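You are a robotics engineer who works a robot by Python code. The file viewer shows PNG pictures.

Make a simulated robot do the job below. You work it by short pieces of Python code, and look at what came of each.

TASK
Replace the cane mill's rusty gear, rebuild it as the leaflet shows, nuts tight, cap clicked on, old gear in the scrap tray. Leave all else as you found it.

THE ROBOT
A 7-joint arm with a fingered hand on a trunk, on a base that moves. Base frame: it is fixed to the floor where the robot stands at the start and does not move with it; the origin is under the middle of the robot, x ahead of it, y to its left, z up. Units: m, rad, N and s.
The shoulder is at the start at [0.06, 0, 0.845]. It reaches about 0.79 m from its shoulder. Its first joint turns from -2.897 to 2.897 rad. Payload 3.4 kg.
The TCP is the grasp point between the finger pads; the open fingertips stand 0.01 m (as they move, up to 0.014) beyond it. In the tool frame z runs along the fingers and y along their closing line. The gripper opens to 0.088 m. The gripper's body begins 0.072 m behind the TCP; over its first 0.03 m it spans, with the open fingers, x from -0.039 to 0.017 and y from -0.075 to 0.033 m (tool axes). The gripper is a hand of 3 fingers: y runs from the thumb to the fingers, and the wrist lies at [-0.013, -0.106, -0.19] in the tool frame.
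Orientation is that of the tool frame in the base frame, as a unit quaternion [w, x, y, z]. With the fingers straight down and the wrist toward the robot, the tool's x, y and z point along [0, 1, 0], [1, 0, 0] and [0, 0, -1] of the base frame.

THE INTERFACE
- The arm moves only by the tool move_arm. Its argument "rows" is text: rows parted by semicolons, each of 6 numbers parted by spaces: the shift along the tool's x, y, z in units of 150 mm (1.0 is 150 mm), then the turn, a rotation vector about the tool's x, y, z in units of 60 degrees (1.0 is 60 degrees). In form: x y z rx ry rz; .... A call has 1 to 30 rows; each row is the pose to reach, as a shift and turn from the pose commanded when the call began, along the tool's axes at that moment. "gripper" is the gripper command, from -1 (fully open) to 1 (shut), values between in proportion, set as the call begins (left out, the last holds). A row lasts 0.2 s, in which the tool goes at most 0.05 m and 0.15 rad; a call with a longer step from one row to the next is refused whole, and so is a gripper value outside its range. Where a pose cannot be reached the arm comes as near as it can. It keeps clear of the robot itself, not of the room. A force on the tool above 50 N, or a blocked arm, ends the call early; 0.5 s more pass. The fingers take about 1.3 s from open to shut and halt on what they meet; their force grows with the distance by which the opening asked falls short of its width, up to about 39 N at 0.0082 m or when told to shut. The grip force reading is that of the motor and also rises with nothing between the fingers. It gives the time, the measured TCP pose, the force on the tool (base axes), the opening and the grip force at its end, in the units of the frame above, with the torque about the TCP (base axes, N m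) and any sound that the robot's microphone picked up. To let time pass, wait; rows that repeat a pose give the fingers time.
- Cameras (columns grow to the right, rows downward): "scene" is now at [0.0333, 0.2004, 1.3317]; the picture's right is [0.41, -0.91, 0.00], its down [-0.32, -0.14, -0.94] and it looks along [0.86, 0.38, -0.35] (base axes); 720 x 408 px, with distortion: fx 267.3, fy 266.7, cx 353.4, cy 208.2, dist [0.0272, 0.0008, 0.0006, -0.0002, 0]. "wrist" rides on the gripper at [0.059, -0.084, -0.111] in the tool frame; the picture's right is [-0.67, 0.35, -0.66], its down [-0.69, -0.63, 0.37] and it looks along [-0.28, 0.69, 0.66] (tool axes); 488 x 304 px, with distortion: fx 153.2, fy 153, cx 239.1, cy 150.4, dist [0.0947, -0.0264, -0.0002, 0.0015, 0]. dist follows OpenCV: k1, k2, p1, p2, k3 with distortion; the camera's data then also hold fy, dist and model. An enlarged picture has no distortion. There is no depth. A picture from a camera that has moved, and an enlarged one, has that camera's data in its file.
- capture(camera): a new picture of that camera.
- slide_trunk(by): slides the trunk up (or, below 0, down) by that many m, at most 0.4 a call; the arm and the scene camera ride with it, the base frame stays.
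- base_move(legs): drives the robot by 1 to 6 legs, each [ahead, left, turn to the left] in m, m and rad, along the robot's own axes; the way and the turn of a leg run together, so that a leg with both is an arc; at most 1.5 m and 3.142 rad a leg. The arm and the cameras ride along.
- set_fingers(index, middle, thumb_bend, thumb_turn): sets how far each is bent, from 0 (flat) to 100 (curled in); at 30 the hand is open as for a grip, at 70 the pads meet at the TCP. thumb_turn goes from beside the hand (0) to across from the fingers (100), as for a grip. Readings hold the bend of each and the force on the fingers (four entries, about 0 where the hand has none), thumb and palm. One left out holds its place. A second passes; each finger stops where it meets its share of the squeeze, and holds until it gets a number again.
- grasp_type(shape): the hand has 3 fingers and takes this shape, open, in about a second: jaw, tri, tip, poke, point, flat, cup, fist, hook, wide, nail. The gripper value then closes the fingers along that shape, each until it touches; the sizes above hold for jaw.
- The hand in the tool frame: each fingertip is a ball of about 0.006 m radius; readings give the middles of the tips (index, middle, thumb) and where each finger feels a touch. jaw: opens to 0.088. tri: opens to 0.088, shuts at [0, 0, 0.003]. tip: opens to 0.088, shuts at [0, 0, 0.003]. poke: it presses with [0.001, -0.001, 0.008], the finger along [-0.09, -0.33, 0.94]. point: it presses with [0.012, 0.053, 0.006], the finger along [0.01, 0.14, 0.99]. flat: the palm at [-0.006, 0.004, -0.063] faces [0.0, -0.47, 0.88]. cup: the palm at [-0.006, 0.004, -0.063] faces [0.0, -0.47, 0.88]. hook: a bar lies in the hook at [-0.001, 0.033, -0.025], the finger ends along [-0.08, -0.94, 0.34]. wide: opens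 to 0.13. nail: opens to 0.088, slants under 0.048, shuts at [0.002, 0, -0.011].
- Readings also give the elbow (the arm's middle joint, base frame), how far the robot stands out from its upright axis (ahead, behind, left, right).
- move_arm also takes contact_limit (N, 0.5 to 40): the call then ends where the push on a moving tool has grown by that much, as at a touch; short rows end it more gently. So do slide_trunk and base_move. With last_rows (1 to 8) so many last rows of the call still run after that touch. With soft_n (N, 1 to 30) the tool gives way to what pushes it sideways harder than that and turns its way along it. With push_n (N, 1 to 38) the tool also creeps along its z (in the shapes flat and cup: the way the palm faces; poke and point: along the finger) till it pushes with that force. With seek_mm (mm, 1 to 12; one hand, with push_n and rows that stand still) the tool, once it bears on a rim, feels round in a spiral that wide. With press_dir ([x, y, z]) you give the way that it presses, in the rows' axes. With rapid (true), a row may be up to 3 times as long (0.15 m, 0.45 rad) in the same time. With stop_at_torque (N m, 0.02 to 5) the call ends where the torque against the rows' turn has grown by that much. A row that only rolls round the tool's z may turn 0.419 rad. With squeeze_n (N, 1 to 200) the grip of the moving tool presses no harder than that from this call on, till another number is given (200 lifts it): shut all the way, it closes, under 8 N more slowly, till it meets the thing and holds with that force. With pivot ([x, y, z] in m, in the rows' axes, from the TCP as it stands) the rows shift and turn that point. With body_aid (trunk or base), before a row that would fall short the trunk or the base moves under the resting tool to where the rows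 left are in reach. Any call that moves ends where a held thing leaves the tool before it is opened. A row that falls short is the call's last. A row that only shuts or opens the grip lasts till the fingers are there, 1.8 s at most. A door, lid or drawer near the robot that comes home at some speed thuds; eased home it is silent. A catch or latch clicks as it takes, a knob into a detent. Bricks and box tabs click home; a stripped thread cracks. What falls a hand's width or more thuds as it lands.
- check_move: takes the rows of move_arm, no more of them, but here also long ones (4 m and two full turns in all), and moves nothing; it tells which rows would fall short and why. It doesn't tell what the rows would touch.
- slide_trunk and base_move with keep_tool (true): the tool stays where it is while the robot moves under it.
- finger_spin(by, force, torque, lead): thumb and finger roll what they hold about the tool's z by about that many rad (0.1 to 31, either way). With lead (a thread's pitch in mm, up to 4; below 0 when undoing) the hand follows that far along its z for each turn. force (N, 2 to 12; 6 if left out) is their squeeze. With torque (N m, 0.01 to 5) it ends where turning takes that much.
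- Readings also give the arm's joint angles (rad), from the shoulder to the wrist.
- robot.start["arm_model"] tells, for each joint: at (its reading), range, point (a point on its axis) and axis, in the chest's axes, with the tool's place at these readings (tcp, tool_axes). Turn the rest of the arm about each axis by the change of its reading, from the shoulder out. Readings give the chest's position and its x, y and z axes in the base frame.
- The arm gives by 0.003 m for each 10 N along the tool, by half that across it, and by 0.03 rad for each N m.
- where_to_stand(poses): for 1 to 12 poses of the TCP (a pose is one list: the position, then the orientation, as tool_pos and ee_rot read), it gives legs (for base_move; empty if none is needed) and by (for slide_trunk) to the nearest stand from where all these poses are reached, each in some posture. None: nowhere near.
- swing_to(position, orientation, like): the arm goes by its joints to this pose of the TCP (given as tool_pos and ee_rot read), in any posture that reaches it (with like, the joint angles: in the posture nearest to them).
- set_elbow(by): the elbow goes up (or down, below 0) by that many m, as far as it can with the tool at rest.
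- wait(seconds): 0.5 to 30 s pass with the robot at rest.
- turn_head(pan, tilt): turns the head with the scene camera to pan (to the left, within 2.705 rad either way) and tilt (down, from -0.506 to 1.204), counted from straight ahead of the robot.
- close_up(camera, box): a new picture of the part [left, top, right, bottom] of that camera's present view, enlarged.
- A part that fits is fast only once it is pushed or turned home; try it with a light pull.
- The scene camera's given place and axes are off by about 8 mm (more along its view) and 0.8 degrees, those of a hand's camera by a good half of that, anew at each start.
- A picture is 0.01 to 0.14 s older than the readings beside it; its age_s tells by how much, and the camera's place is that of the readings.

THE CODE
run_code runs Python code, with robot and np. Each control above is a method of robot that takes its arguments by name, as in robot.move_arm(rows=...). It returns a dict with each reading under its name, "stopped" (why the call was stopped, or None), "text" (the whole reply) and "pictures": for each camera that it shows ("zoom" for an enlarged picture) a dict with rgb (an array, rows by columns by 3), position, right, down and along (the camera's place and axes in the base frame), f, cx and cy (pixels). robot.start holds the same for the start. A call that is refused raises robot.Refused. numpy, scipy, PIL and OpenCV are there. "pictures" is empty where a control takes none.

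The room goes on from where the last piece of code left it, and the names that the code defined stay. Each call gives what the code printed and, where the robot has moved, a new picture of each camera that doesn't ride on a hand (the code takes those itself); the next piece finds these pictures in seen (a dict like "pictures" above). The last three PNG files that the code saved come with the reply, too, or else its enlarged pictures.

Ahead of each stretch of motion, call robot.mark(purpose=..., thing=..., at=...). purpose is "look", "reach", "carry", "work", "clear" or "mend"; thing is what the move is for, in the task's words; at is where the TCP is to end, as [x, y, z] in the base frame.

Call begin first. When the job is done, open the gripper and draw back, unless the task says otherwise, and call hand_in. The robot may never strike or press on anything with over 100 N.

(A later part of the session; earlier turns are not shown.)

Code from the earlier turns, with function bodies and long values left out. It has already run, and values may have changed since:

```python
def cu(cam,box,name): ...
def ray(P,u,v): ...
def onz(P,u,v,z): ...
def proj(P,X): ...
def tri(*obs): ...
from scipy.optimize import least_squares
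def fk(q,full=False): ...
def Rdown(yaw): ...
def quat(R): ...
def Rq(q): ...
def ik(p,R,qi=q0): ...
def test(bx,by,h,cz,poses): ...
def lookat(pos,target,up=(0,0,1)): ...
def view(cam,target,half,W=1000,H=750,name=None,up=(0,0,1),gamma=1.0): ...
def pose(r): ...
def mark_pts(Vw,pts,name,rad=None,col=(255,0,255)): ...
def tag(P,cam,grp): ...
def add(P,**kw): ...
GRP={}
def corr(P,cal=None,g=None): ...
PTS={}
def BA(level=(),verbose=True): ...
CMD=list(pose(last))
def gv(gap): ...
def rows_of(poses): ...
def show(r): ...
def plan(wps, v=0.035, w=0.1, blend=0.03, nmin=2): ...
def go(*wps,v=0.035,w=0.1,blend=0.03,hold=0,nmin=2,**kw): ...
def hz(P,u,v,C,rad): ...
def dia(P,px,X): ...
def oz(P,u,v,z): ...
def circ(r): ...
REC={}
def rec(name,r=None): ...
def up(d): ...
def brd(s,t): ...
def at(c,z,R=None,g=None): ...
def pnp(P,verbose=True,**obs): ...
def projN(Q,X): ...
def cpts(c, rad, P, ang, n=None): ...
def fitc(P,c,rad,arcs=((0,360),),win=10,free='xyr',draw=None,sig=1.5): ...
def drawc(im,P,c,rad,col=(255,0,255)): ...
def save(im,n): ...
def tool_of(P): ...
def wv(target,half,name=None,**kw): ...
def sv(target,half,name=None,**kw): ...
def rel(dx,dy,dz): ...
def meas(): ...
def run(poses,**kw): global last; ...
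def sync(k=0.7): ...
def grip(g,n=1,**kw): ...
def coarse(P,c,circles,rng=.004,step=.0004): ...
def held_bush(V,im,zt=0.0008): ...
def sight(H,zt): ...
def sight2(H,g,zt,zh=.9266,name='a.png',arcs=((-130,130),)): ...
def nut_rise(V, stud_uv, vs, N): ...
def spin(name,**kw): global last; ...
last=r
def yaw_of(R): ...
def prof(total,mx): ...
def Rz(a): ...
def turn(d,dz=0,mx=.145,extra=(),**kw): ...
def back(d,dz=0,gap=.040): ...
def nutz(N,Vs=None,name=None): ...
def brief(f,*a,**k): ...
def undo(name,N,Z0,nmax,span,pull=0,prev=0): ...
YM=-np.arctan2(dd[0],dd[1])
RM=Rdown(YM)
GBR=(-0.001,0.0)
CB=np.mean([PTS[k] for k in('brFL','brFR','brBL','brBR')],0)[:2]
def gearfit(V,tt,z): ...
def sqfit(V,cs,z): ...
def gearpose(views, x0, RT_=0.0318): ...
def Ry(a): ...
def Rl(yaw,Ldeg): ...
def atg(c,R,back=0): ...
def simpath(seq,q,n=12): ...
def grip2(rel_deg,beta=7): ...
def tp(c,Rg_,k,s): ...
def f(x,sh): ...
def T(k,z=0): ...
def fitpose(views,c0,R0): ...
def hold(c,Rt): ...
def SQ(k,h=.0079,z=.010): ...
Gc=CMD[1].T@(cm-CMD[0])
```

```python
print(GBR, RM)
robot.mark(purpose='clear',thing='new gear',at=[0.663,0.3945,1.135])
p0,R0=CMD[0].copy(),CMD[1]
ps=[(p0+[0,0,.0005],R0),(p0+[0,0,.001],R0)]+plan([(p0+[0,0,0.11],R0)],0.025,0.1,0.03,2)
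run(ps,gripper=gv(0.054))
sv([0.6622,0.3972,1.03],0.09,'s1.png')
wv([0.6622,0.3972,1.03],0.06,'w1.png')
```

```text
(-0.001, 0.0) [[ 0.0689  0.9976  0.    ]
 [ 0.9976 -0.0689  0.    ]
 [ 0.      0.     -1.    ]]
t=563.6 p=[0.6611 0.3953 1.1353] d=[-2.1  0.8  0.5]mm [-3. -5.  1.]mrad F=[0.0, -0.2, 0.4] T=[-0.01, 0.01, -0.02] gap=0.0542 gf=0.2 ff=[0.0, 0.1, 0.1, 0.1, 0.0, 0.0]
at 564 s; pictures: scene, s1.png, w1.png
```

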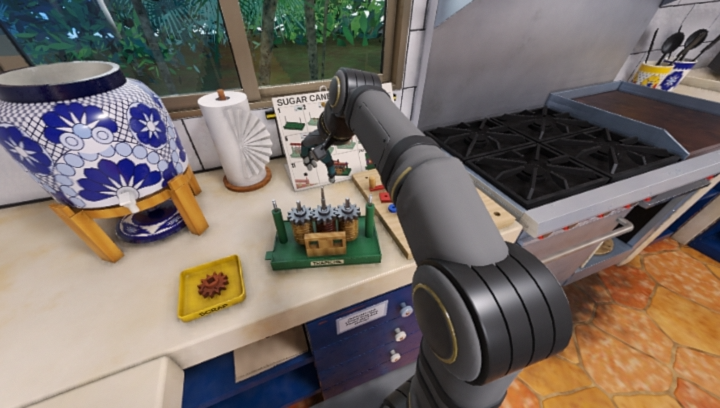

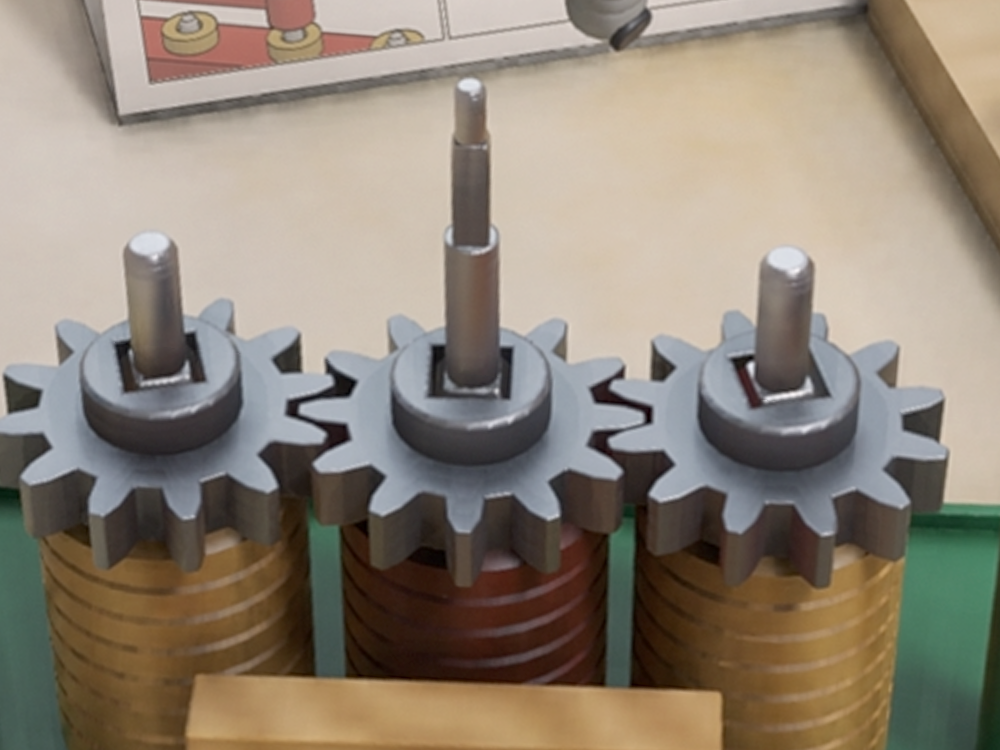

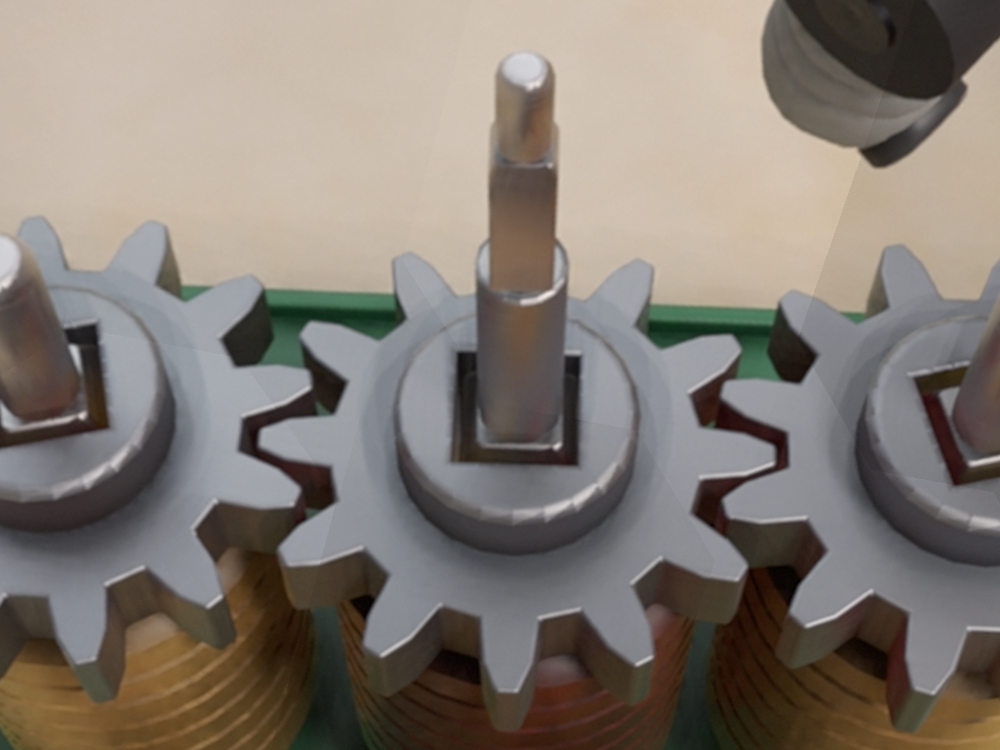

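```python
print({k:(np.round(v[0],4) if isinstance(v,(tuple,list)) else v) for k,v in REC.items()})
robot.mark(purpose='reach',thing='red bridge',at=[0.7925,0.0906,0.9372])
go((np.array([0.735,0.24,1.125]),Rl(0.25,3)),(np.array([0.7925,0.0906,1.03]),RM),(np.array([0.7925,0.0906,0.972]),RM),v=0.04,blend=0.05)
V=wv([0.792,0.09,0.938],0.15,'w1.png')
V2=wv([0.792,0.09,0.938],0.05,'w2.png')
```

```text
: [0.2621, 0.2871, 1.2565], "joints allow a turn about the tool's z of": [1.745, -2.269], 'trunk travel left (down, up)': [-0.468, 0.122], 'robot x, y, heading': [0.1883, 0.273, 0.2], 'stands out': [0.542, 0.28, 0.275, 0.268], 'chest position': [0.1842, 0.2735, 0.9932], 'chest axes': [[0.9797, 0.2003, 0.0003], [-0.2003, 0.9797, -0.0006], [-0.0004, 0.0005, 1.0]], 'head pan, tilt': [-0.349, 0.719], 'pictures': {}}, 'c': array([-0.0016,  0.0009])}, 'bridge_park': {'p': array([0.7926, 0.0906, 0.9379]), 'R': array([[ 0.0693,  0.9976, -0.0014],
       [ 0.9976, -0.0693,  0.0015],
       [ 0.0014, -0.0015, -1.    ]]), 'cmd': (array([0.7921, 0.091 , 0.9375]), array([[ 0.0689,  0.9976,  0.    ],
       [ 0.9976, -0.0689,  0.    ],
       [ 0.    ,  0.    , -1.    ]])), 'r': {'stopped': "stopped in row 7: the force on the tool changed by as much as was asked; the commanded pose now lies on the row's line, as far along as the tool got", 'text': "time_s: 467.9\ntool_pos: [0.7926, 0.0906, 0.9379]\nee_rot: [-0.001, 0.731, 0.682, 0.0]\nforce: [1.0, -0.5, -0.5]\nft_torque: [0.01, -0.03, 0.01]\nfinger_gap: 0.031\ngripper_force: 16.1\nshape: jaw\nbend: [56.0, 56.0, 55.0, 100.0]\nfinger forces: [9.8, 6.0, 0.0, 0.1, 15.3, 0.0]\nfingertips: [[0.0046, 0.0221, 0.0024], [-0.0093, 0.0224, 0.0024], [0.0008, -0.023, 0.0017]]\ntouch: [[0.0052, 0.018, 0.0036], [-0.0092, 0.0186, 0.0031], [-0.0006, -0.02, 0.0011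]]\njoint angles: [0.464, 0.627, -0.25, 1.257, 0.553, 0.721, -0.667]\nelbow: [0.4154, 0.2288, 1.1855]\njoints allow a turn about the tool's z of: [1.571, -0.873]\ntrunk travel left (down, up): [-0.468, 0.122]\nrobot x, y, heading: [0.1883, 0.273, 0.2]\nstands out: [0.608, 0.28, 0.275, 0.346]\nchest position: [0.1846, 0.2731, 0.9929]\nchest axes: [[0.9797, 0.2003, 0.0], [-0.2003, 0.9797, 0.0], [0.0, 0.0, 1.0]]\nhead pan, tilt: [-0.349, 0.719]\nstopped in row 7: the force on the tool changed by as much as was asked; the commanded pose now lies on the row's line, as far along as the tool got", 'time_s': 467.9, 'tool_pos': [0.7926, 0.0906, 0.9379], 'ee_rot': [-0.001, 0.731, 0.682, 0.0], 'force': [1.0, -0.5, -0.5], 'ft_torque': [0.01, -0.03, 0.01], 'finger_gap': 0.031, 'gripper_force': 16.1, 'shape': 'jaw', 'bend': [56.0, 56.0, 55.0, 100.0], 'finger forces': [9.8, 6.0, 0.0, 0.1, 15.3, 0.0], 'fingertips': [[0.0046, 0.0221, 0.0024], [-0.0093, 0.0224, 0.0024], [0.0008, -0.023, 0.0017]], 'touch': [[0.0052, 0.018, 0.0036], [-0.0092, 0.0186, 0.0031], [-0.0006, -0.02, 0.0011]], 'joint angles': [0.464, 0.627, -0.25, 1.257, 0.553, 0.721, -0.667], 'elbow': [0.4154, 0.2288, 1.1855], "joints allow a turn about the tool's z of": [1.571, -0.873], 'trunk travel left (down, up)': [-0.468, 0.122], 'robot x, y, heading': [0.1883, 0.273, 0.2], 'stands out': [0.608, 0.28, 0.275, 0.346], 'chest position': [0.1846, 0.2731, 0.9929], 'chest axes': [[0.9797, 0.2003, 0.0], [-0.2003, 0.9797, 0.0], [0.0, 0.0, 1.0]], 'head pan, tilt': [-0.349, 0.719], 'stopped in row 7': "the force on the tool changed by as much as was asked; the commanded pose now lies on the row's line, as far along as the tool got", 'pictures': {}}, 'c': array([-0.0028, -0.0002])}, 'gear_on': {'p': array([0.6664, 0.3998, 1.0307]), 'R':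 array([[ 0.0665,  0.9978, -0.0014],
       [ 0.9978, -0.0665,  0.0015],
       [ 0.0014, -0.0015, -1.    ]]), 'cmd': (array([0.6671, 0.3986, 1.0312]), array([[ 0.0689,  0.9976,  0.    ],
       [ 0.9976, -0.0689,  0.    ],
       [ 0.    ,  0.    , -1.    ]])), 'r': {'stopped': None, 'text': "time_s: 480.3\ntool_pos: [0.6664, 0.3998, 1.0307]\nee_rot: [-0.001, 0.73, 0.683, 0.0]\nforce: [0.6, 0.4, 0.5]\nmean force: [0.27, 0.03, 0.58]\nft_torque: [0.03, -0.01, 0.01]\nfinger_gap: 0.0205\ngripper_force: 10.3\nshape: jaw\nbend: [65.0, 64.0, 55.0, 100.0]\nfinger forces: [7.1, 4.5, 0.0, 0.0, 10.3, 0.1]\nfingertips: [[0.0055, 0.0127, 0.003], [-0.0101, 0.0137, 0.0028], [0.0, -0.0234, 0.0032]]\ntouch: [[0.0033, 0.009, 0.0037], [-0.0083, 0.0093, 0.0042], [-0.001, -0.0188, 0.0019]]\njoint angles: [-0.264, -0.04, -0.134, 1.831, -0.344, 0.773, 0.574]\nelbow: [0.2692, 0.2899, 1.2539]\njoints allow a turn about the tool's z of: [1.745, -2.269]\ntrunk travel left (down, up): [-0.468, 0.122]\nrobot x, y, heading: [0.1883, 0.273, 0.2]\nstands out: [0.54, 0.28, 0.275, 0.268]\nchest position: [0.1841, 0.2736, 0.993]\nchest axes: [[0.9797, 0.2003, 0.0004], [-0.2003, 0.9797, -0.0006], [-0.0005, 0.0005, 1.0]]\nhead pan, tilt: [-0.349, 0.719]", 'time_s': 480.3, 'tool_pos': [0.6664, 0.3998, 1.0307], 'ee_rot': [-0.001, 0.73, 0.683, 0.0], 'force': [0.6, 0.4, 0.5], 'mean force': [0.27, 0.03, 0.58], 'ft_torque': [0.03, -0.01, 0.01], 'finger_gap': 0.0205, 'gripper_force': 10.3, 'shape': 'jaw', 'bend': [65.0, 64.0, 55.0, 100.0], 'finger forces': [7.1, 4.5, 0.0, 0.0, 10.3, 0.1], 'fingertips': [[0.0055, 0.0127, 0.003], [-0.0101, 0.0137, 0.0028], [0.0, -0.0234, 0.0032]], 'touch': [[0.0033, 0.009, 0.0037], [-0.0083, 0.0093, 0.0042], [-0.001, -0.0188, 0.0019]], 'joint angles': [-0.264, -0.04, -0.134, 1.831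, -0.344, 0.773, 0.574], 'elbow': [0.2692, 0.2899, 1.2539], "joints allow a turn about the tool's z of": [1.745, -2.269], 'trunk travel left (down, up)': [-0.468, 0.122], 'robot x, y, heading': [0.1883, 0.273, 0.2], 'stands out': [0.54, 0.28, 0.275, 0.268], 'chest position': [0.1841, 0.2736, 0.993], 'chest axes': [[0.9797, 0.2003, 0.0004], [-0.2003, 0.9797, -0.0006], [-0.0005, 0.0005, 1.0]], 'head pan, tilt': [-0.349, 0.719], 'pictures': {}}, 'c': array([-0.0028, -0.0043])}, 'newgear_pick': {'p': array([0.7159, 0.094 , 0.9515]), 'R': array([[-0.204 ,  0.979 , -0.0038],
       [ 0.979 ,  0.2039, -0.0047],
       [-0.0038, -0.0047, -1.    ]]), 'cmd': (array([0.7159, 0.092 , 0.95  ]), array([[-0.2054,  0.9787, -0.    ],
       [ 0.9787,  0.2054,  0.    ],
       [ 0.    , -0.    , -1.    ]])), 'r': {'stopped': None, 'text': "time_s: 506.6\ntool_pos: [0.7159, 0.094, 0.9515]\nee_rot: [0.0, 0.631, 0.776, -0.003]\nforce: [-0.4, 0.6, 0.4]\nmean force: [0.03, 0.11, 0.27]\nft_torque: [-0.01, 0.0, 0.01]\nfinger_gap: 0.0209\ngripper_force: 10.9\nshape: jaw\nbend: [68.0, 64.0, 55.0, 100.0]\nfinger forces: [5.1, 4.0, 0.0, 0.1, 8.8, 0.1]\nfingertips: [[0.0052, 0.0101, 0.0031], [-0.0102, 0.0135, 0.0022], [-0.0001, -0.0226, 0.0016]]\ntouch: [[0.0028, 0.0067, 0.0031], [-0.0098, 0.0089, 0.0034], [-0.0004, -0.0192, 0.0017]]\njoint angles: [0.269, 0.456, -0.618, 1.548, 0.925, 0.916, -1.26]\nelbow: [0.3838, 0.2548, 1.2172]\njoints allow a turn about the tool's z of: [2.618, -1.222]\ntrunk travel left (down, up): [-0.468, 0.122]\nrobot x, y, heading: [0.1883, 0.273, 0.2]\nstands out: [0.529, 0.28, 0.275, 0.343]\nchest position: [0.1853, 0.2741, 0.9934]\nchest axes: [[0.9797, 0.2003, 0.0002], [-0.2003, 0.9797, -0.0001], [-0.0002, 0.0001, 1.0]]\nhead pan, tilt: [-0.349, 0.719]", 'time_s': 506.6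, 'tool_pos': [0.7159, 0.094, 0.9515], 'ee_rot': [0.0, 0.631, 0.776, -0.003], 'force': [-0.4, 0.6, 0.4], 'mean force': [0.03, 0.11, 0.27], 'ft_torque': [-0.01, 0.0, 0.01], 'finger_gap': 0.0209, 'gripper_force': 10.9, 'shape': 'jaw', 'bend': [68.0, 64.0, 55.0, 100.0], 'finger forces': [5.1, 4.0, 0.0, 0.1, 8.8, 0.1], 'fingertips': [[0.0052, 0.0101, 0.0031], [-0.0102, 0.0135, 0.0022], [-0.0001, -0.0226, 0.0016]], 'touch': [[0.0028, 0.0067, 0.0031], [-0.0098, 0.0089, 0.0034], [-0.0004, -0.0192, 0.0017]], 'joint angles': [0.269, 0.456, -0.618, 1.548, 0.925, 0.916, -1.26], 'elbow': [0.3838, 0.2548, 1.2172], "joints allow a turn about the tool's z of": [2.618, -1.222], 'trunk travel left (down, up)': [-0.468, 0.122], 'robot x, y, heading': [0.1883, 0.273, 0.2], 'stands out': [0.529, 0.28, 0.275, 0.343], 'chest position': [0.1853, 0.2741, 0.9934], 'chest axes': [[0.9797, 0.2003, 0.0002], [-0.2003, 0.9797, -0.0001], [-0.0002, 0.0001, 1.0]], 'head pan, tilt': [-0.349, 0.719], 'pictures': {}}, 'c': array([-0.0058, -0.0054])}}
t=567.0 p=[0.7918 0.0909 0.9722] d=[-0.7  0.3  0.2]mm [-2.  3. -1.]mrad F=[-0.5, 0.9, 0.1] T=[0.02, 0.04, 0.0] gap=0.0542 gf=0.0 ff=[0.1, 0.0, 0.0, 0.1, 0.1, 0.0]
at 567 s; pictures: scene, w1.png, w2.png
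```

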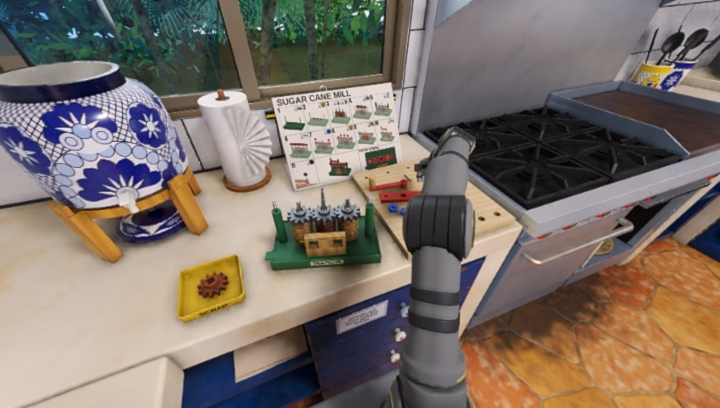

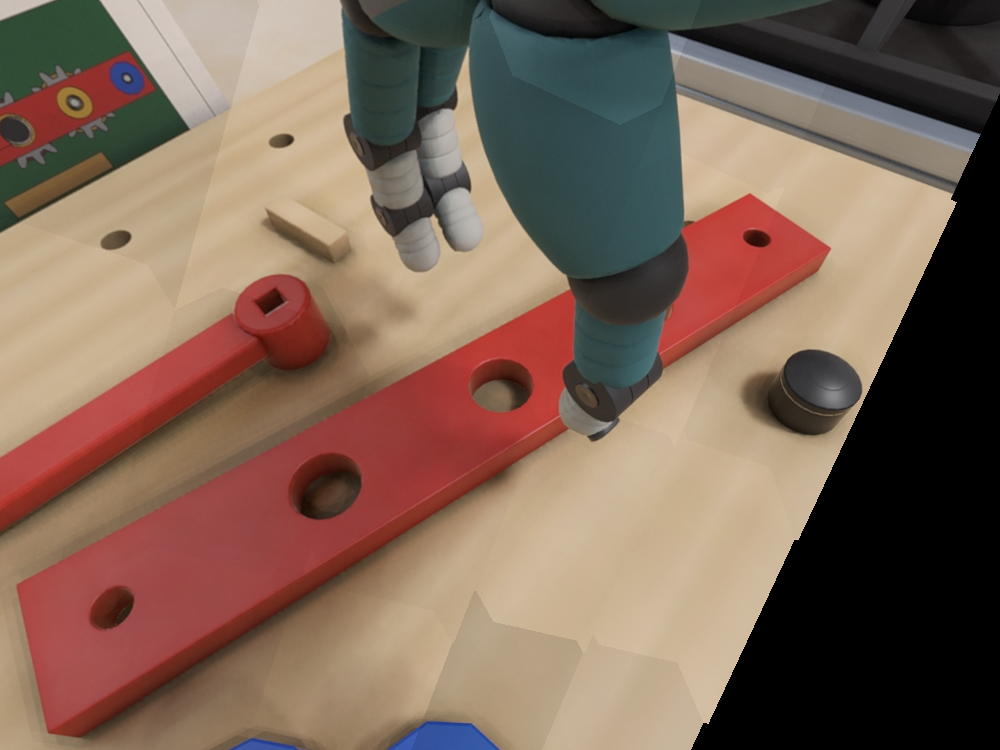

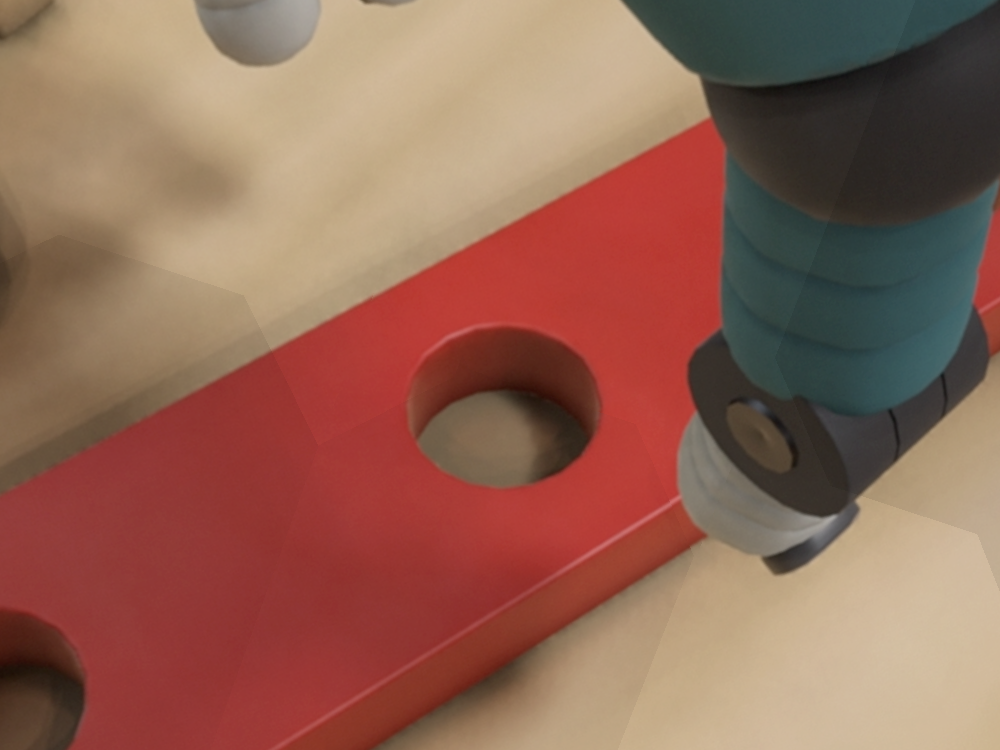

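```python
zt=0.9386
for n,(u,v) in dict(studL=(112,607),bL=(326,485),mid=(501,385),studR=(757,237),FL=(48,730),BL=(17,585),BR=(750,194),FR=(830,249)).items():
    print(n,oz(V,u,v,zt))
print(oz(V2,505,406,zt), tool_of(V2)[0])
for k in ['bridge_on','bridge_park']:
    if k in REC: print(k,REC[k]['p'],REC[k]['cmd'][0])
print(list(REC))
```

```text
studL [0.8008 0.203  0.9386]
bL [0.7963 0.1483 0.9386]
mid [0.7916 0.092  0.9386]
studR [ 0.7831 -0.02    0.9386]
FL [0.7841 0.2219 0.9386]
BL [0.8205 0.2189 0.9386]
BR [ 0.7996 -0.0379  0.9386]
FR [ 0.7629 -0.0347  0.9386]
[0.7916 0.0919 0.9386] [0.7923 0.0908 0.9721]
bridge_on [0.6627 0.3996 1.0436] [0.6623 0.3986 1.0435]
bridge_park [0.7926 0.0906 0.9379] [0.7921 0.091  0.9375]
['cap_on', 'cap_park', 'crank_on', 'crank_park', 'bushR_on', 'bushR_park', 'bushC_on', 'bushC_park', 'bushL_on', 'bushL_park', 'nutR_park', 'nutL_park', 'bridge_on', 'bridge_park', 'gear_on', 'newgear_pick']
at 567 s; pictures: none, as the robot has not moved
```

```python
RB=Rdown(-0.077)
sync(.5)
tgt=at((0.7916,0.0918),0.9374,RB,GBR)
robot.mark(purpose='reach',thing='red bridge',at=list(tgt[0]))
go(tgt,v=0.015,contact_limit=6)
grip(1,1,squeeze_n=16)
print(last['touch'],last['fingertips'])
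V=wv([0.792,0.09,0.938],0.15,'w1.png')
```

```text
t=568.8 p=[0.7916 0.0922 0.9377] d=[-0.1 -0.6  0.3]mm [-2. -0. -1.]mrad F=[0.3, 0.6, 1.5] T=[-0.02, 0.0, -0.01] gap=0.0542 gf=0.0 ff=[0.0, 0.1, 0.0, 0.1, 0.0, 0.1]
t=570.7 p=[0.7919 0.0923 0.9374] d=[ 0.2 -0.5  0. ]mm [-1. -1. -1.]mrad F=[0.3, 0.04, 0.0] T=[-0.01, -0.01, 0.01] gap=0.0315 gf=16.1 ff=[9.7, 5.5, 0.0, 0.1, 14.9, 0.0]
    touch [[0.005, 0.0179, 0.0026], [-0.0094, 0.0176, 0.003], [-0.0003, -0.0198, 0.002]]
[[0.005, 0.0179, 0.0026], [-0.0094, 0.0176, 0.003], [-0.0003, -0.0198, 0.002]] [[0.0045, 0.021, 0.0035], [-0.0097, 0.0209, 0.0032], [0.0002, -0.024, 0.0025]]
at 571 s; pictures: scene, w1.png
```

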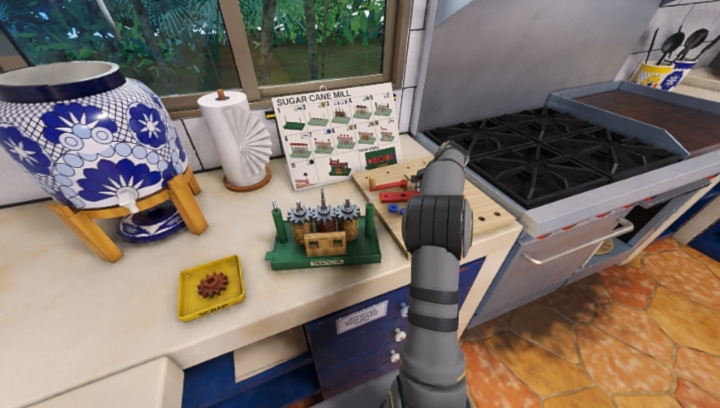

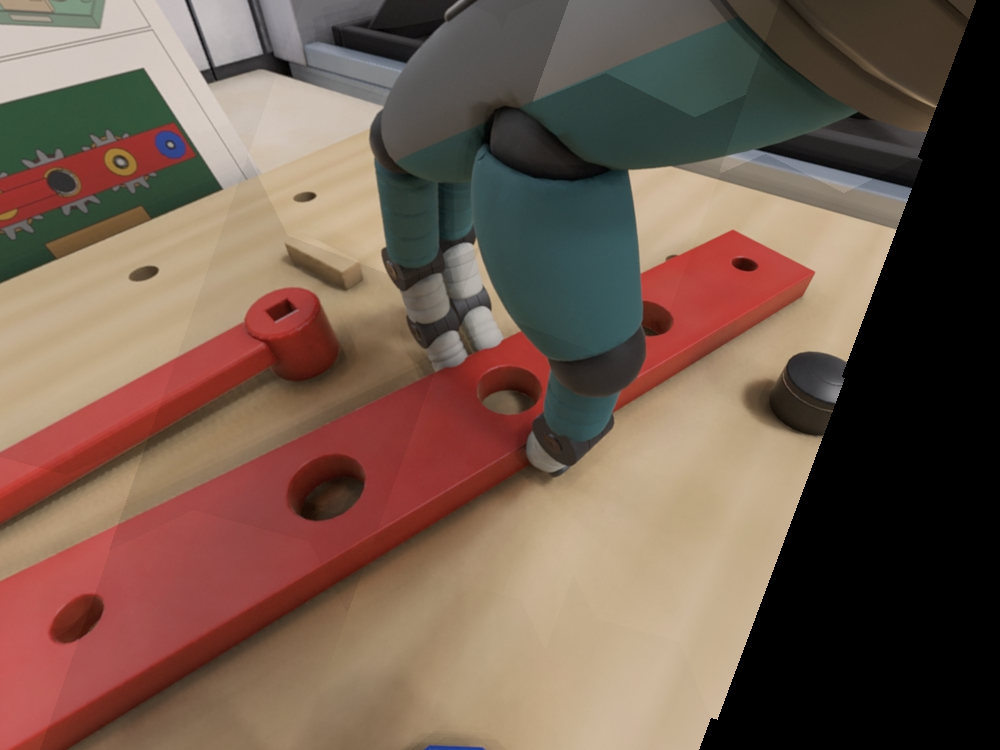

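```python
def intool(V,X): 
    p,R=tool_of(V);return R.T@(np.array(X)-p)
for n,(u,v) in dict(studL=(77,618),bL=(326,486),mid=(509,390),studR=(745,263)).items():
    print(n,intool(V,oz(V,u,v,0.9386)))
tgt=at(CB[:2],1.117,RM,(-0.001,-0.001))
robot.mark(purpose='carry',thing='red bridge',at=[tgt[0][0],tgt[0][1],1.0435])
go(up(0.05),(np.array([0.755,0.13,1.128]),RB),(tgt[0]+[0,0,0.011],RM),tgt,v=0.032,blend=0.04)
V=wv([*CB[:2],1.09],0.15,'w1.png')
S=sv([*CB[:2],1.08],0.15,'s1.png')
```

```text
studL [ 0.1093 -0.0026 -0.0019]
bL [ 0.0554 -0.003  -0.0018]
mid [-0.0006 -0.0037 -0.0017]
studR [-0.1118 -0.0037 -0.0016]
t=575.7 p=[0.6639 0.4    1.1162] d=[ 0.5  1.5 -0.8]mm [-3. -2. -4.]mrad F=[0.8, 0.1, -3.1] T=[0.03, -0.01, -0.01] gap=0.0308 gf=15.9 ff=[10.1, 5.1, 0.1, 0.0, 15.2, 0.0]
    touch [[0.005, 0.0181, 0.0034], [-0.0082, 0.0182, 0.0026], [0.0005, -0.019, 0.0025]]
at 576 s; pictures: scene, w1.png, s1.png
```

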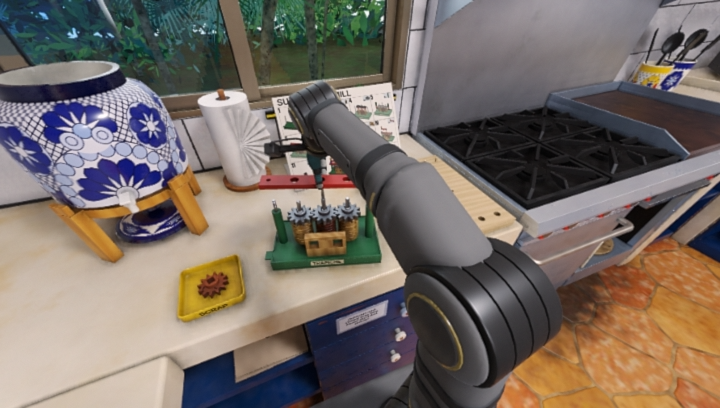

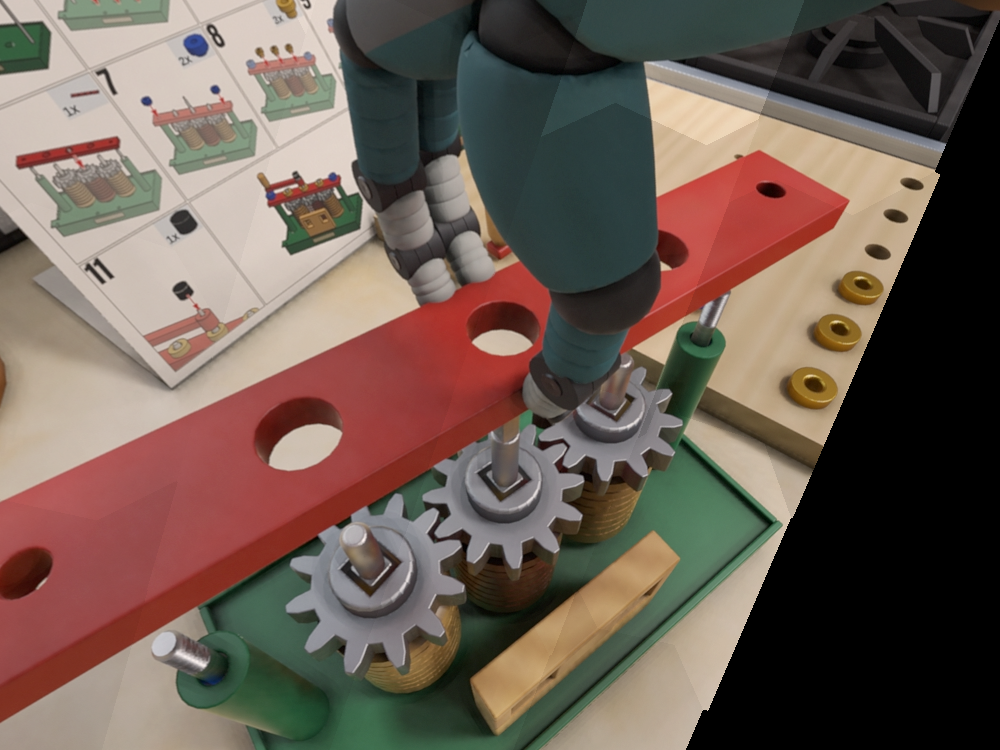

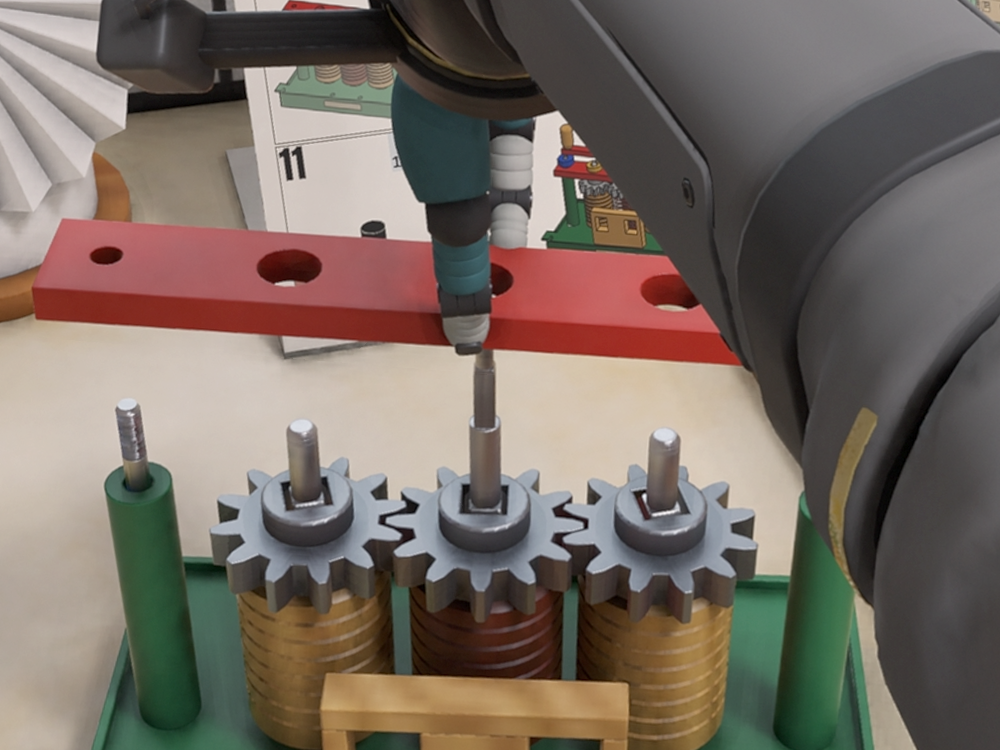

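```python
print({k:np.round(v,4).tolist() for k,v in PTS.items() if k in('pin','shL','shR','studL','studR','brFL','brFR','brBL','brBR','rimFR','rimBR','fpBL','fpBR','fpFR','h1','h2','h3','h4','h5','h6')})
for nm,P in (('w',V),('s',S)):
    Q=corr(P);print(nm,{k:np.round(proj(Q,PTS[k])).tolist() for k in('pin','shL','shR','studL','studR','rimFR','rimBR','fpBL','fpBR','fpFR','h4','h5','h6')})
V3=wv([0.670,0.49,1.09],0.06,'w2.png')
V4=wv([0.656,0.31,1.09],0.06,'w3.png')
S2=sv([0.668,0.48,1.09],0.06,'s2.png')
```

```text
{'brBR': [0.6722, 0.267, 1.0447], 'brFL': [0.6524, 0.528, 1.0447], 'brFR': [0.6349, 0.2697, 1.0446], 'fpBL': [0.6214, 0.4483, 0.9934], 'fpBR': [0.6149, 0.3531, 0.994], 'fpFR': [0.6, 0.354, 0.9936], 'h1': [0.62, 0.1728, 0.9262], 'h2': [0.6328, 0.1181, 0.9262], 'h3': [0.6454, 0.0637, 0.9261], 'h4': [0.6582, 0.0093, 0.9262], 'h5': [0.6708, -0.0449, 0.9262], 'h6': [0.6838, -0.0995, 0.9261], 'rimBR': [0.727, 0.2596, 0.9327], 'rimFR': [0.5793, 0.2687, 0.9326], 'shL': [0.6671, 0.4548, 1.0582], 'shR': [0.6595, 0.3407, 1.0581], 'studR': [0.6551, 0.2861, 1.0648], 'pin': [0.6627, 0.397, 1.0956], 'studL': [0.6704, 0.5092, 1.0648], 'brBL': [0.6897, 0.5257, 1.0448]}
w {'pin': [506.0, 369.0], 'shL': [354.0, 531.0], 'shR': [623.0, 357.0], 'studL': [166.0, 642.0], 'studR': [724.0, 285.0], 'rimFR': [784.0, 523.0], 'rimBR': [597.0, 354.0], 'fpBL': [473.0, 679.0], 'fpBR': [656.0, 529.0], 'fpFR': [682.0, 557.0], 'h4': [878.0, 250.0], 'h5': [896.0, 214.0], 'h6': [912.0, 182.0]}
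s {'pin': [483.0, 334.0], 'shL': [301.0, 424.0], 'shR': [664.0, 434.0], 'studL': [127.0, 404.0], 'studR': [843.0, 424.0], 'rimFR': [893.0, 895.0], 'rimBR': [849.0, 579.0], 'fpBL': [326.0, 674.0], 'fpBR': [628.0, 683.0], 'fpFR': [628.0, 719.0], 'h4': [1583.0, 714.0], 'h5': [1717.0, 686.0], 'h6': [1848.0, 658.0]}
at 576 s; pictures: w2.png, w3.png, s2.png
```

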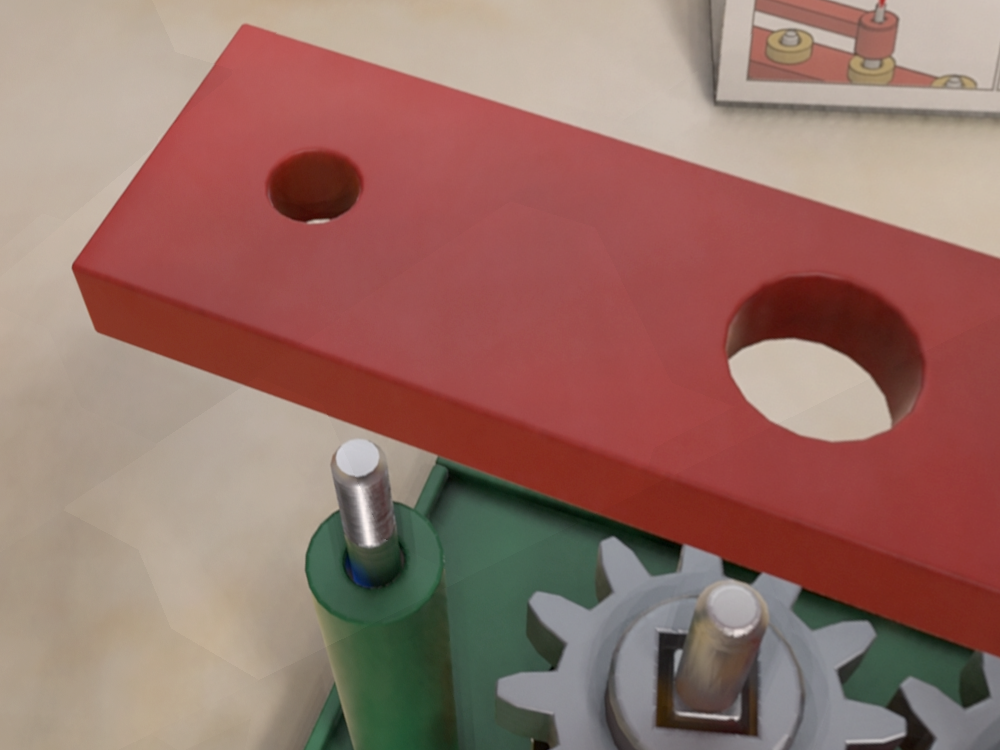

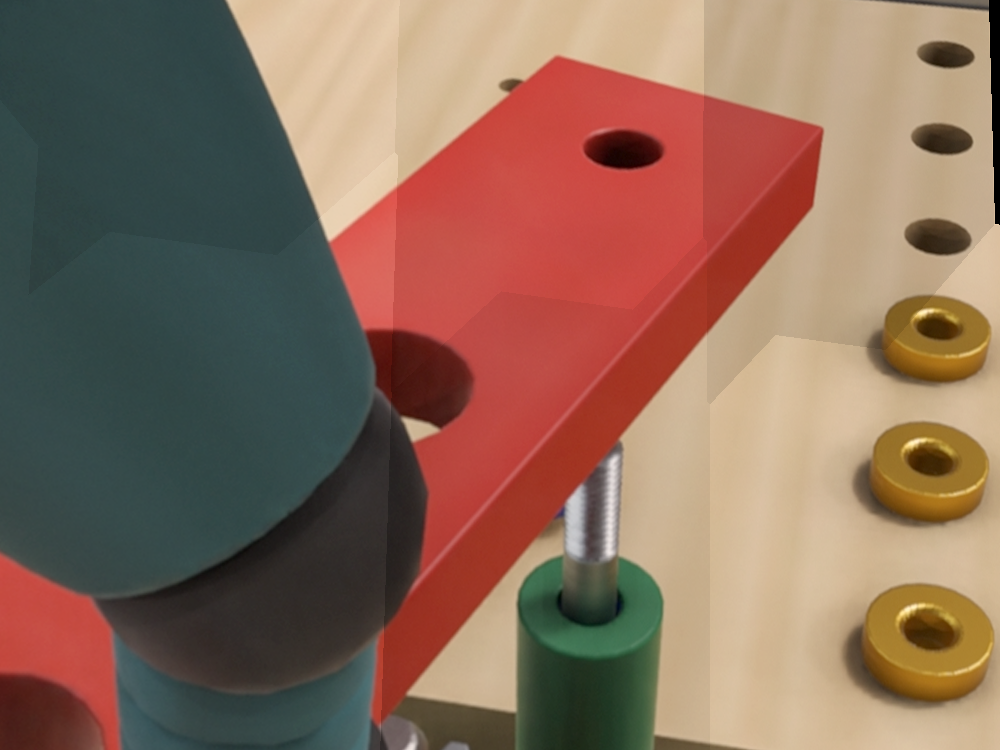

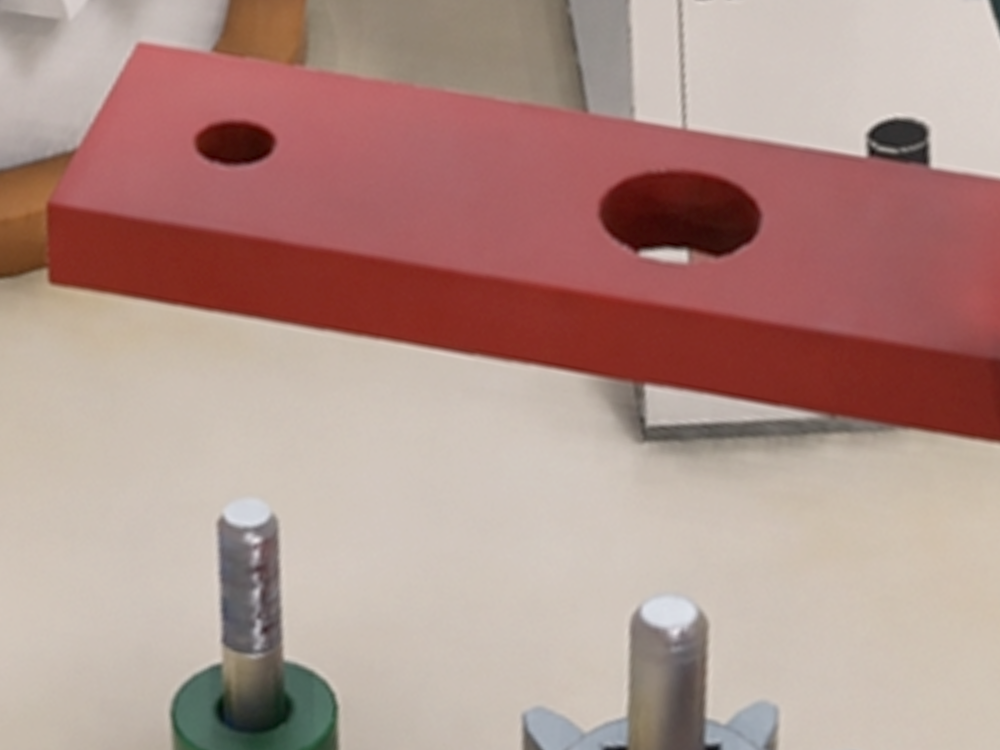

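```python
def mpnp(views,verbose=True):
    grp=views[0][0]['grp']
    for P,_ in views:P['grp']=grp
    def f(g):
        r=[]
        for P,obs in views:
            Q=corr(P,g=g)
            r+=[(proj(Q,PTS[k])-uv)/(P['f']*.0003/np.linalg.norm(PTS[k]-P['position'])) for k,uv in obs.items()]
        return np.concatenate(r+[g[:3]/.001,g[3:]/.003])
    s=least_squares(f,np.zeros(6),x_scale=.001);GRP[grp]=s.x
    if verbose:print('pnp',(s.x*1000).round(1),'res',s.fun[:-6].round(1))
mpnp([(V,dict(rimFR=(781,523),fpBR=(655,531),fpFR=(680,558),fpBL=(472,680))),(V3,dict(studL=(358,458),shL=(734,606))),(V4,dict(h4=(938,236),h5=(941,138),h6=(945,54)))])
hw,hl,th=.01875,.1293,.0118
BM=dict(sL=(0,.1118,0),sR=(0,-.1118,0),bL=(0,.0567,0),bR=(0,-.0567,0),m=(0,0,0),FL=(-hw,hl,0),BL=(hw,hl,0),FR=(-hw,-hl,0),BR=(hw,-hl,0),FLb=(-hw,hl,-th),FRb=(-hw,-hl,-th))
ob=lambda **k:[(np.array(BM[a]),uv) for a,uv in k.items()]
c,Rb=fitpose([(V3,ob(sL=(315,185),bL=(825,356),FL=(72,266),BL=(245,23),FLb=(96,331))),(V4,ob(sR=(623,148),FR=(824,127),BR=(557,55),FRb=(813,206))),(V,ob(m=(503,328))),(S2,ob(sL=(235,142),bL=(680,215),FL=(47,205),BL=(138,42),FLb=(49,283)))],np.array([0.662,0.398,1.118]),Rz(YM))
for k,s in (('sL','studL'),('sR','studR')):
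    X=c+Rb@np.array(BM[k]);print(k,X,(X-PTS[s])*1000)
print('tool',tool_of(V)[0],CMD[0])
```

```text
pnp [ 0.6 -0.7  1.5  0.6  4.4  1.4] res [ 2.6  2.2 -1.2 -1.4  0.5  0.2 -1.4 -0.5  0.4  0.8  0.5 -0.6 -1.  -0.2  0.4  0.6 -0.8 -0.4]
centre [0.6625 0.3983 1.1162] normal [ 0.0034 -0.0339  0.9994] yaw -4.78 res [1.  0.2 1.  1.2 1.7 0.4 0.1 0.1 0.8 0.7 1.2 1.7 1.6 0.6 0.2] sd [0.2 0.1 0.2 1.8 8.3 1.6]
sL [0.6718 0.5096 1.12  ] [ 1.4112  0.372  55.1647]
sR [0.6531 0.2869 1.1125] [-1.9846  0.8156 47.6921]
tool [0.6644 0.3994 1.1169] [0.6633 0.3985 1.117 ]
at 576 s; pictures: none, as the robot has not moved
```

```python
CT=np.array([(PTS['studL'][0]+PTS['studR'][0])/2,(PTS['studL'][1]+PTS['studR'][1])/2]);YT=-np.arctan2(PTS['studL'][0]-PTS['studR'][0],PTS['studL'][1]-PTS['studR'][1])
def place(c,Rb,ct,Rt):
    Rc=Rt@Rb.T;return (np.array(ct)+Rc@(CMD[0]-c),Rc@CMD[1])
t1=place(c,Rb,[*CT,1.105],Rz(YT));t2=place(c,Rb,[*CT,1.081],Rz(YT))
go(t1,t2,v=0.01,w=0.03,blend=0.008,contact_limit=3)
V=wv([*CB[:2],1.06],0.15,'w1.png')
V3=wv([0.670,0.49,1.07],0.05,'w2.png')
V4=wv([0.656,0.30,1.07],0.05,'w3.png')
S2=sv([0.668,0.48,1.07],0.06,'s2.png')
```

```text
t=577.8 p=[0.6644 0.3987 1.0817] d=[ 0.8  0.8 -0.1]mm [-0. -3. -1.]mrad F=[-1.0, 0.9, -3.2] T=[0.05, -0.02, -0.01] gap=0.0308 gf=15.8 ff=[10.0, 4.9, 0.0, 0.0, 15.1, 0.0]
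    touch [[0.0049, 0.0184, 0.0029], [-0.0086, 0.0187, 0.0026], [0.0004, -0.0207, 0.0021]]
at 578 s; pictures: scene, w2.png, w3.png, s2.png
```

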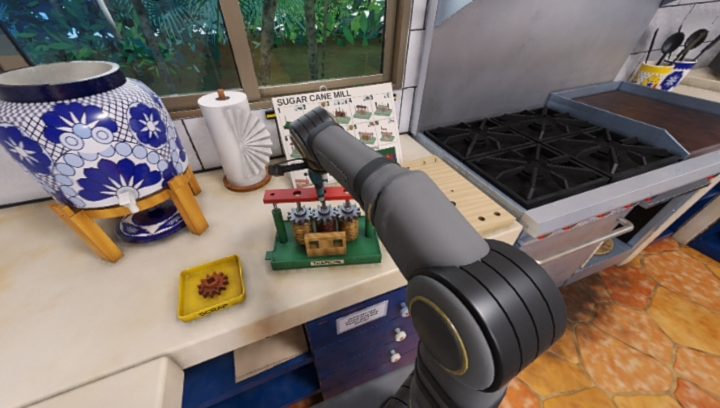

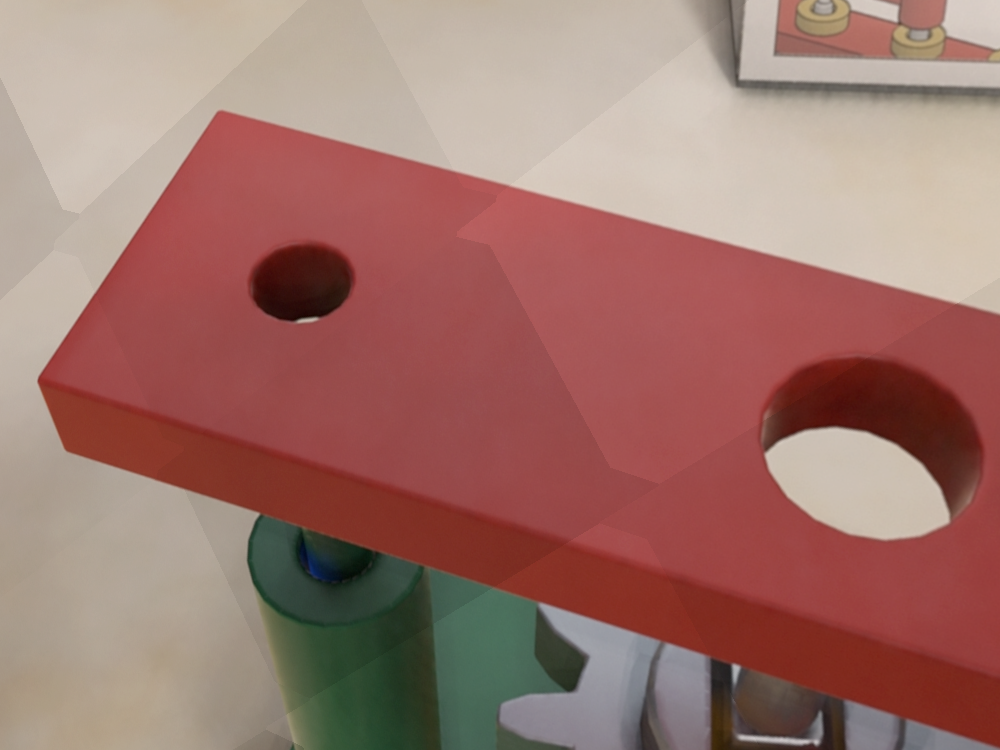

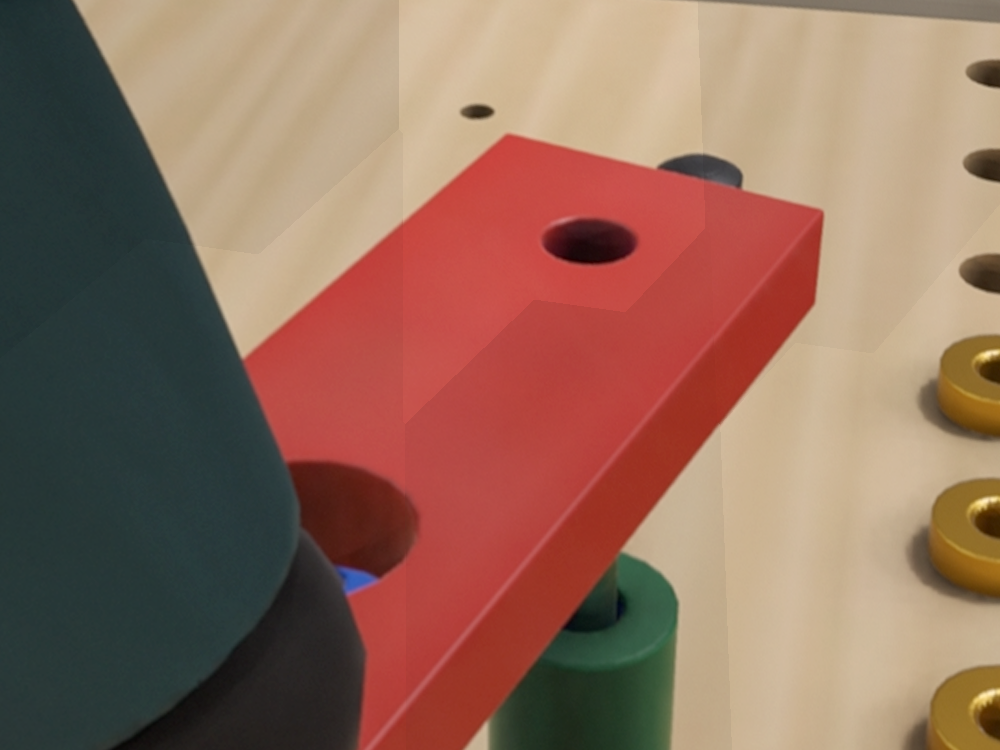

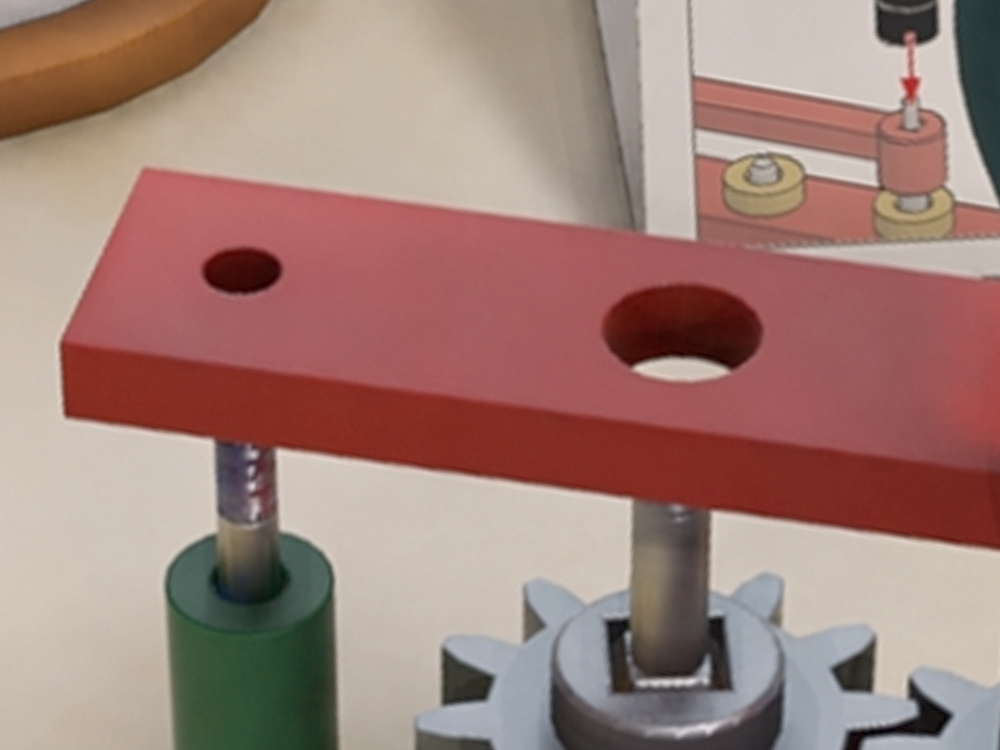

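```python
robot.mark(purpose='carry',thing='red bridge onto the studs',at=[*CMD[0][:2],1.045])
go(up(-0.039),v=0.004,contact_limit=4)
V3=wv([0.670,0.49,1.05],0.05,'w2.png')
V4=wv([0.656,0.30,1.05],0.05,'w3.png')
S2=sv([0.662,0.42,1.05],0.14,'s2.png')
```

```text
t=581.2 p=[0.6638 0.3985 1.0449] d=[0.2 0.5 0. ]mm [-3. -2. -1.]mrad F=[-0.9, 1.3, -0.7] T=[0.01, -0.01, -0.02] gap=0.0306 gf=16.8 ff=[9.5, 4.5, 0.0, 0.0, 14.4, 0.1]
   STOP stopped in row 13: the force on the tool changed by as much as was asked; the commanded pose now lies on the row's line, as far along as the tool got
    touch [[0.0046, 0.0175, 0.0034], [-0.0093, 0.0182, 0.0029], [0.0007, -0.0196, 0.0019]]
at 581 s; pictures: scene, w2.png, w3.png, s2.png
```

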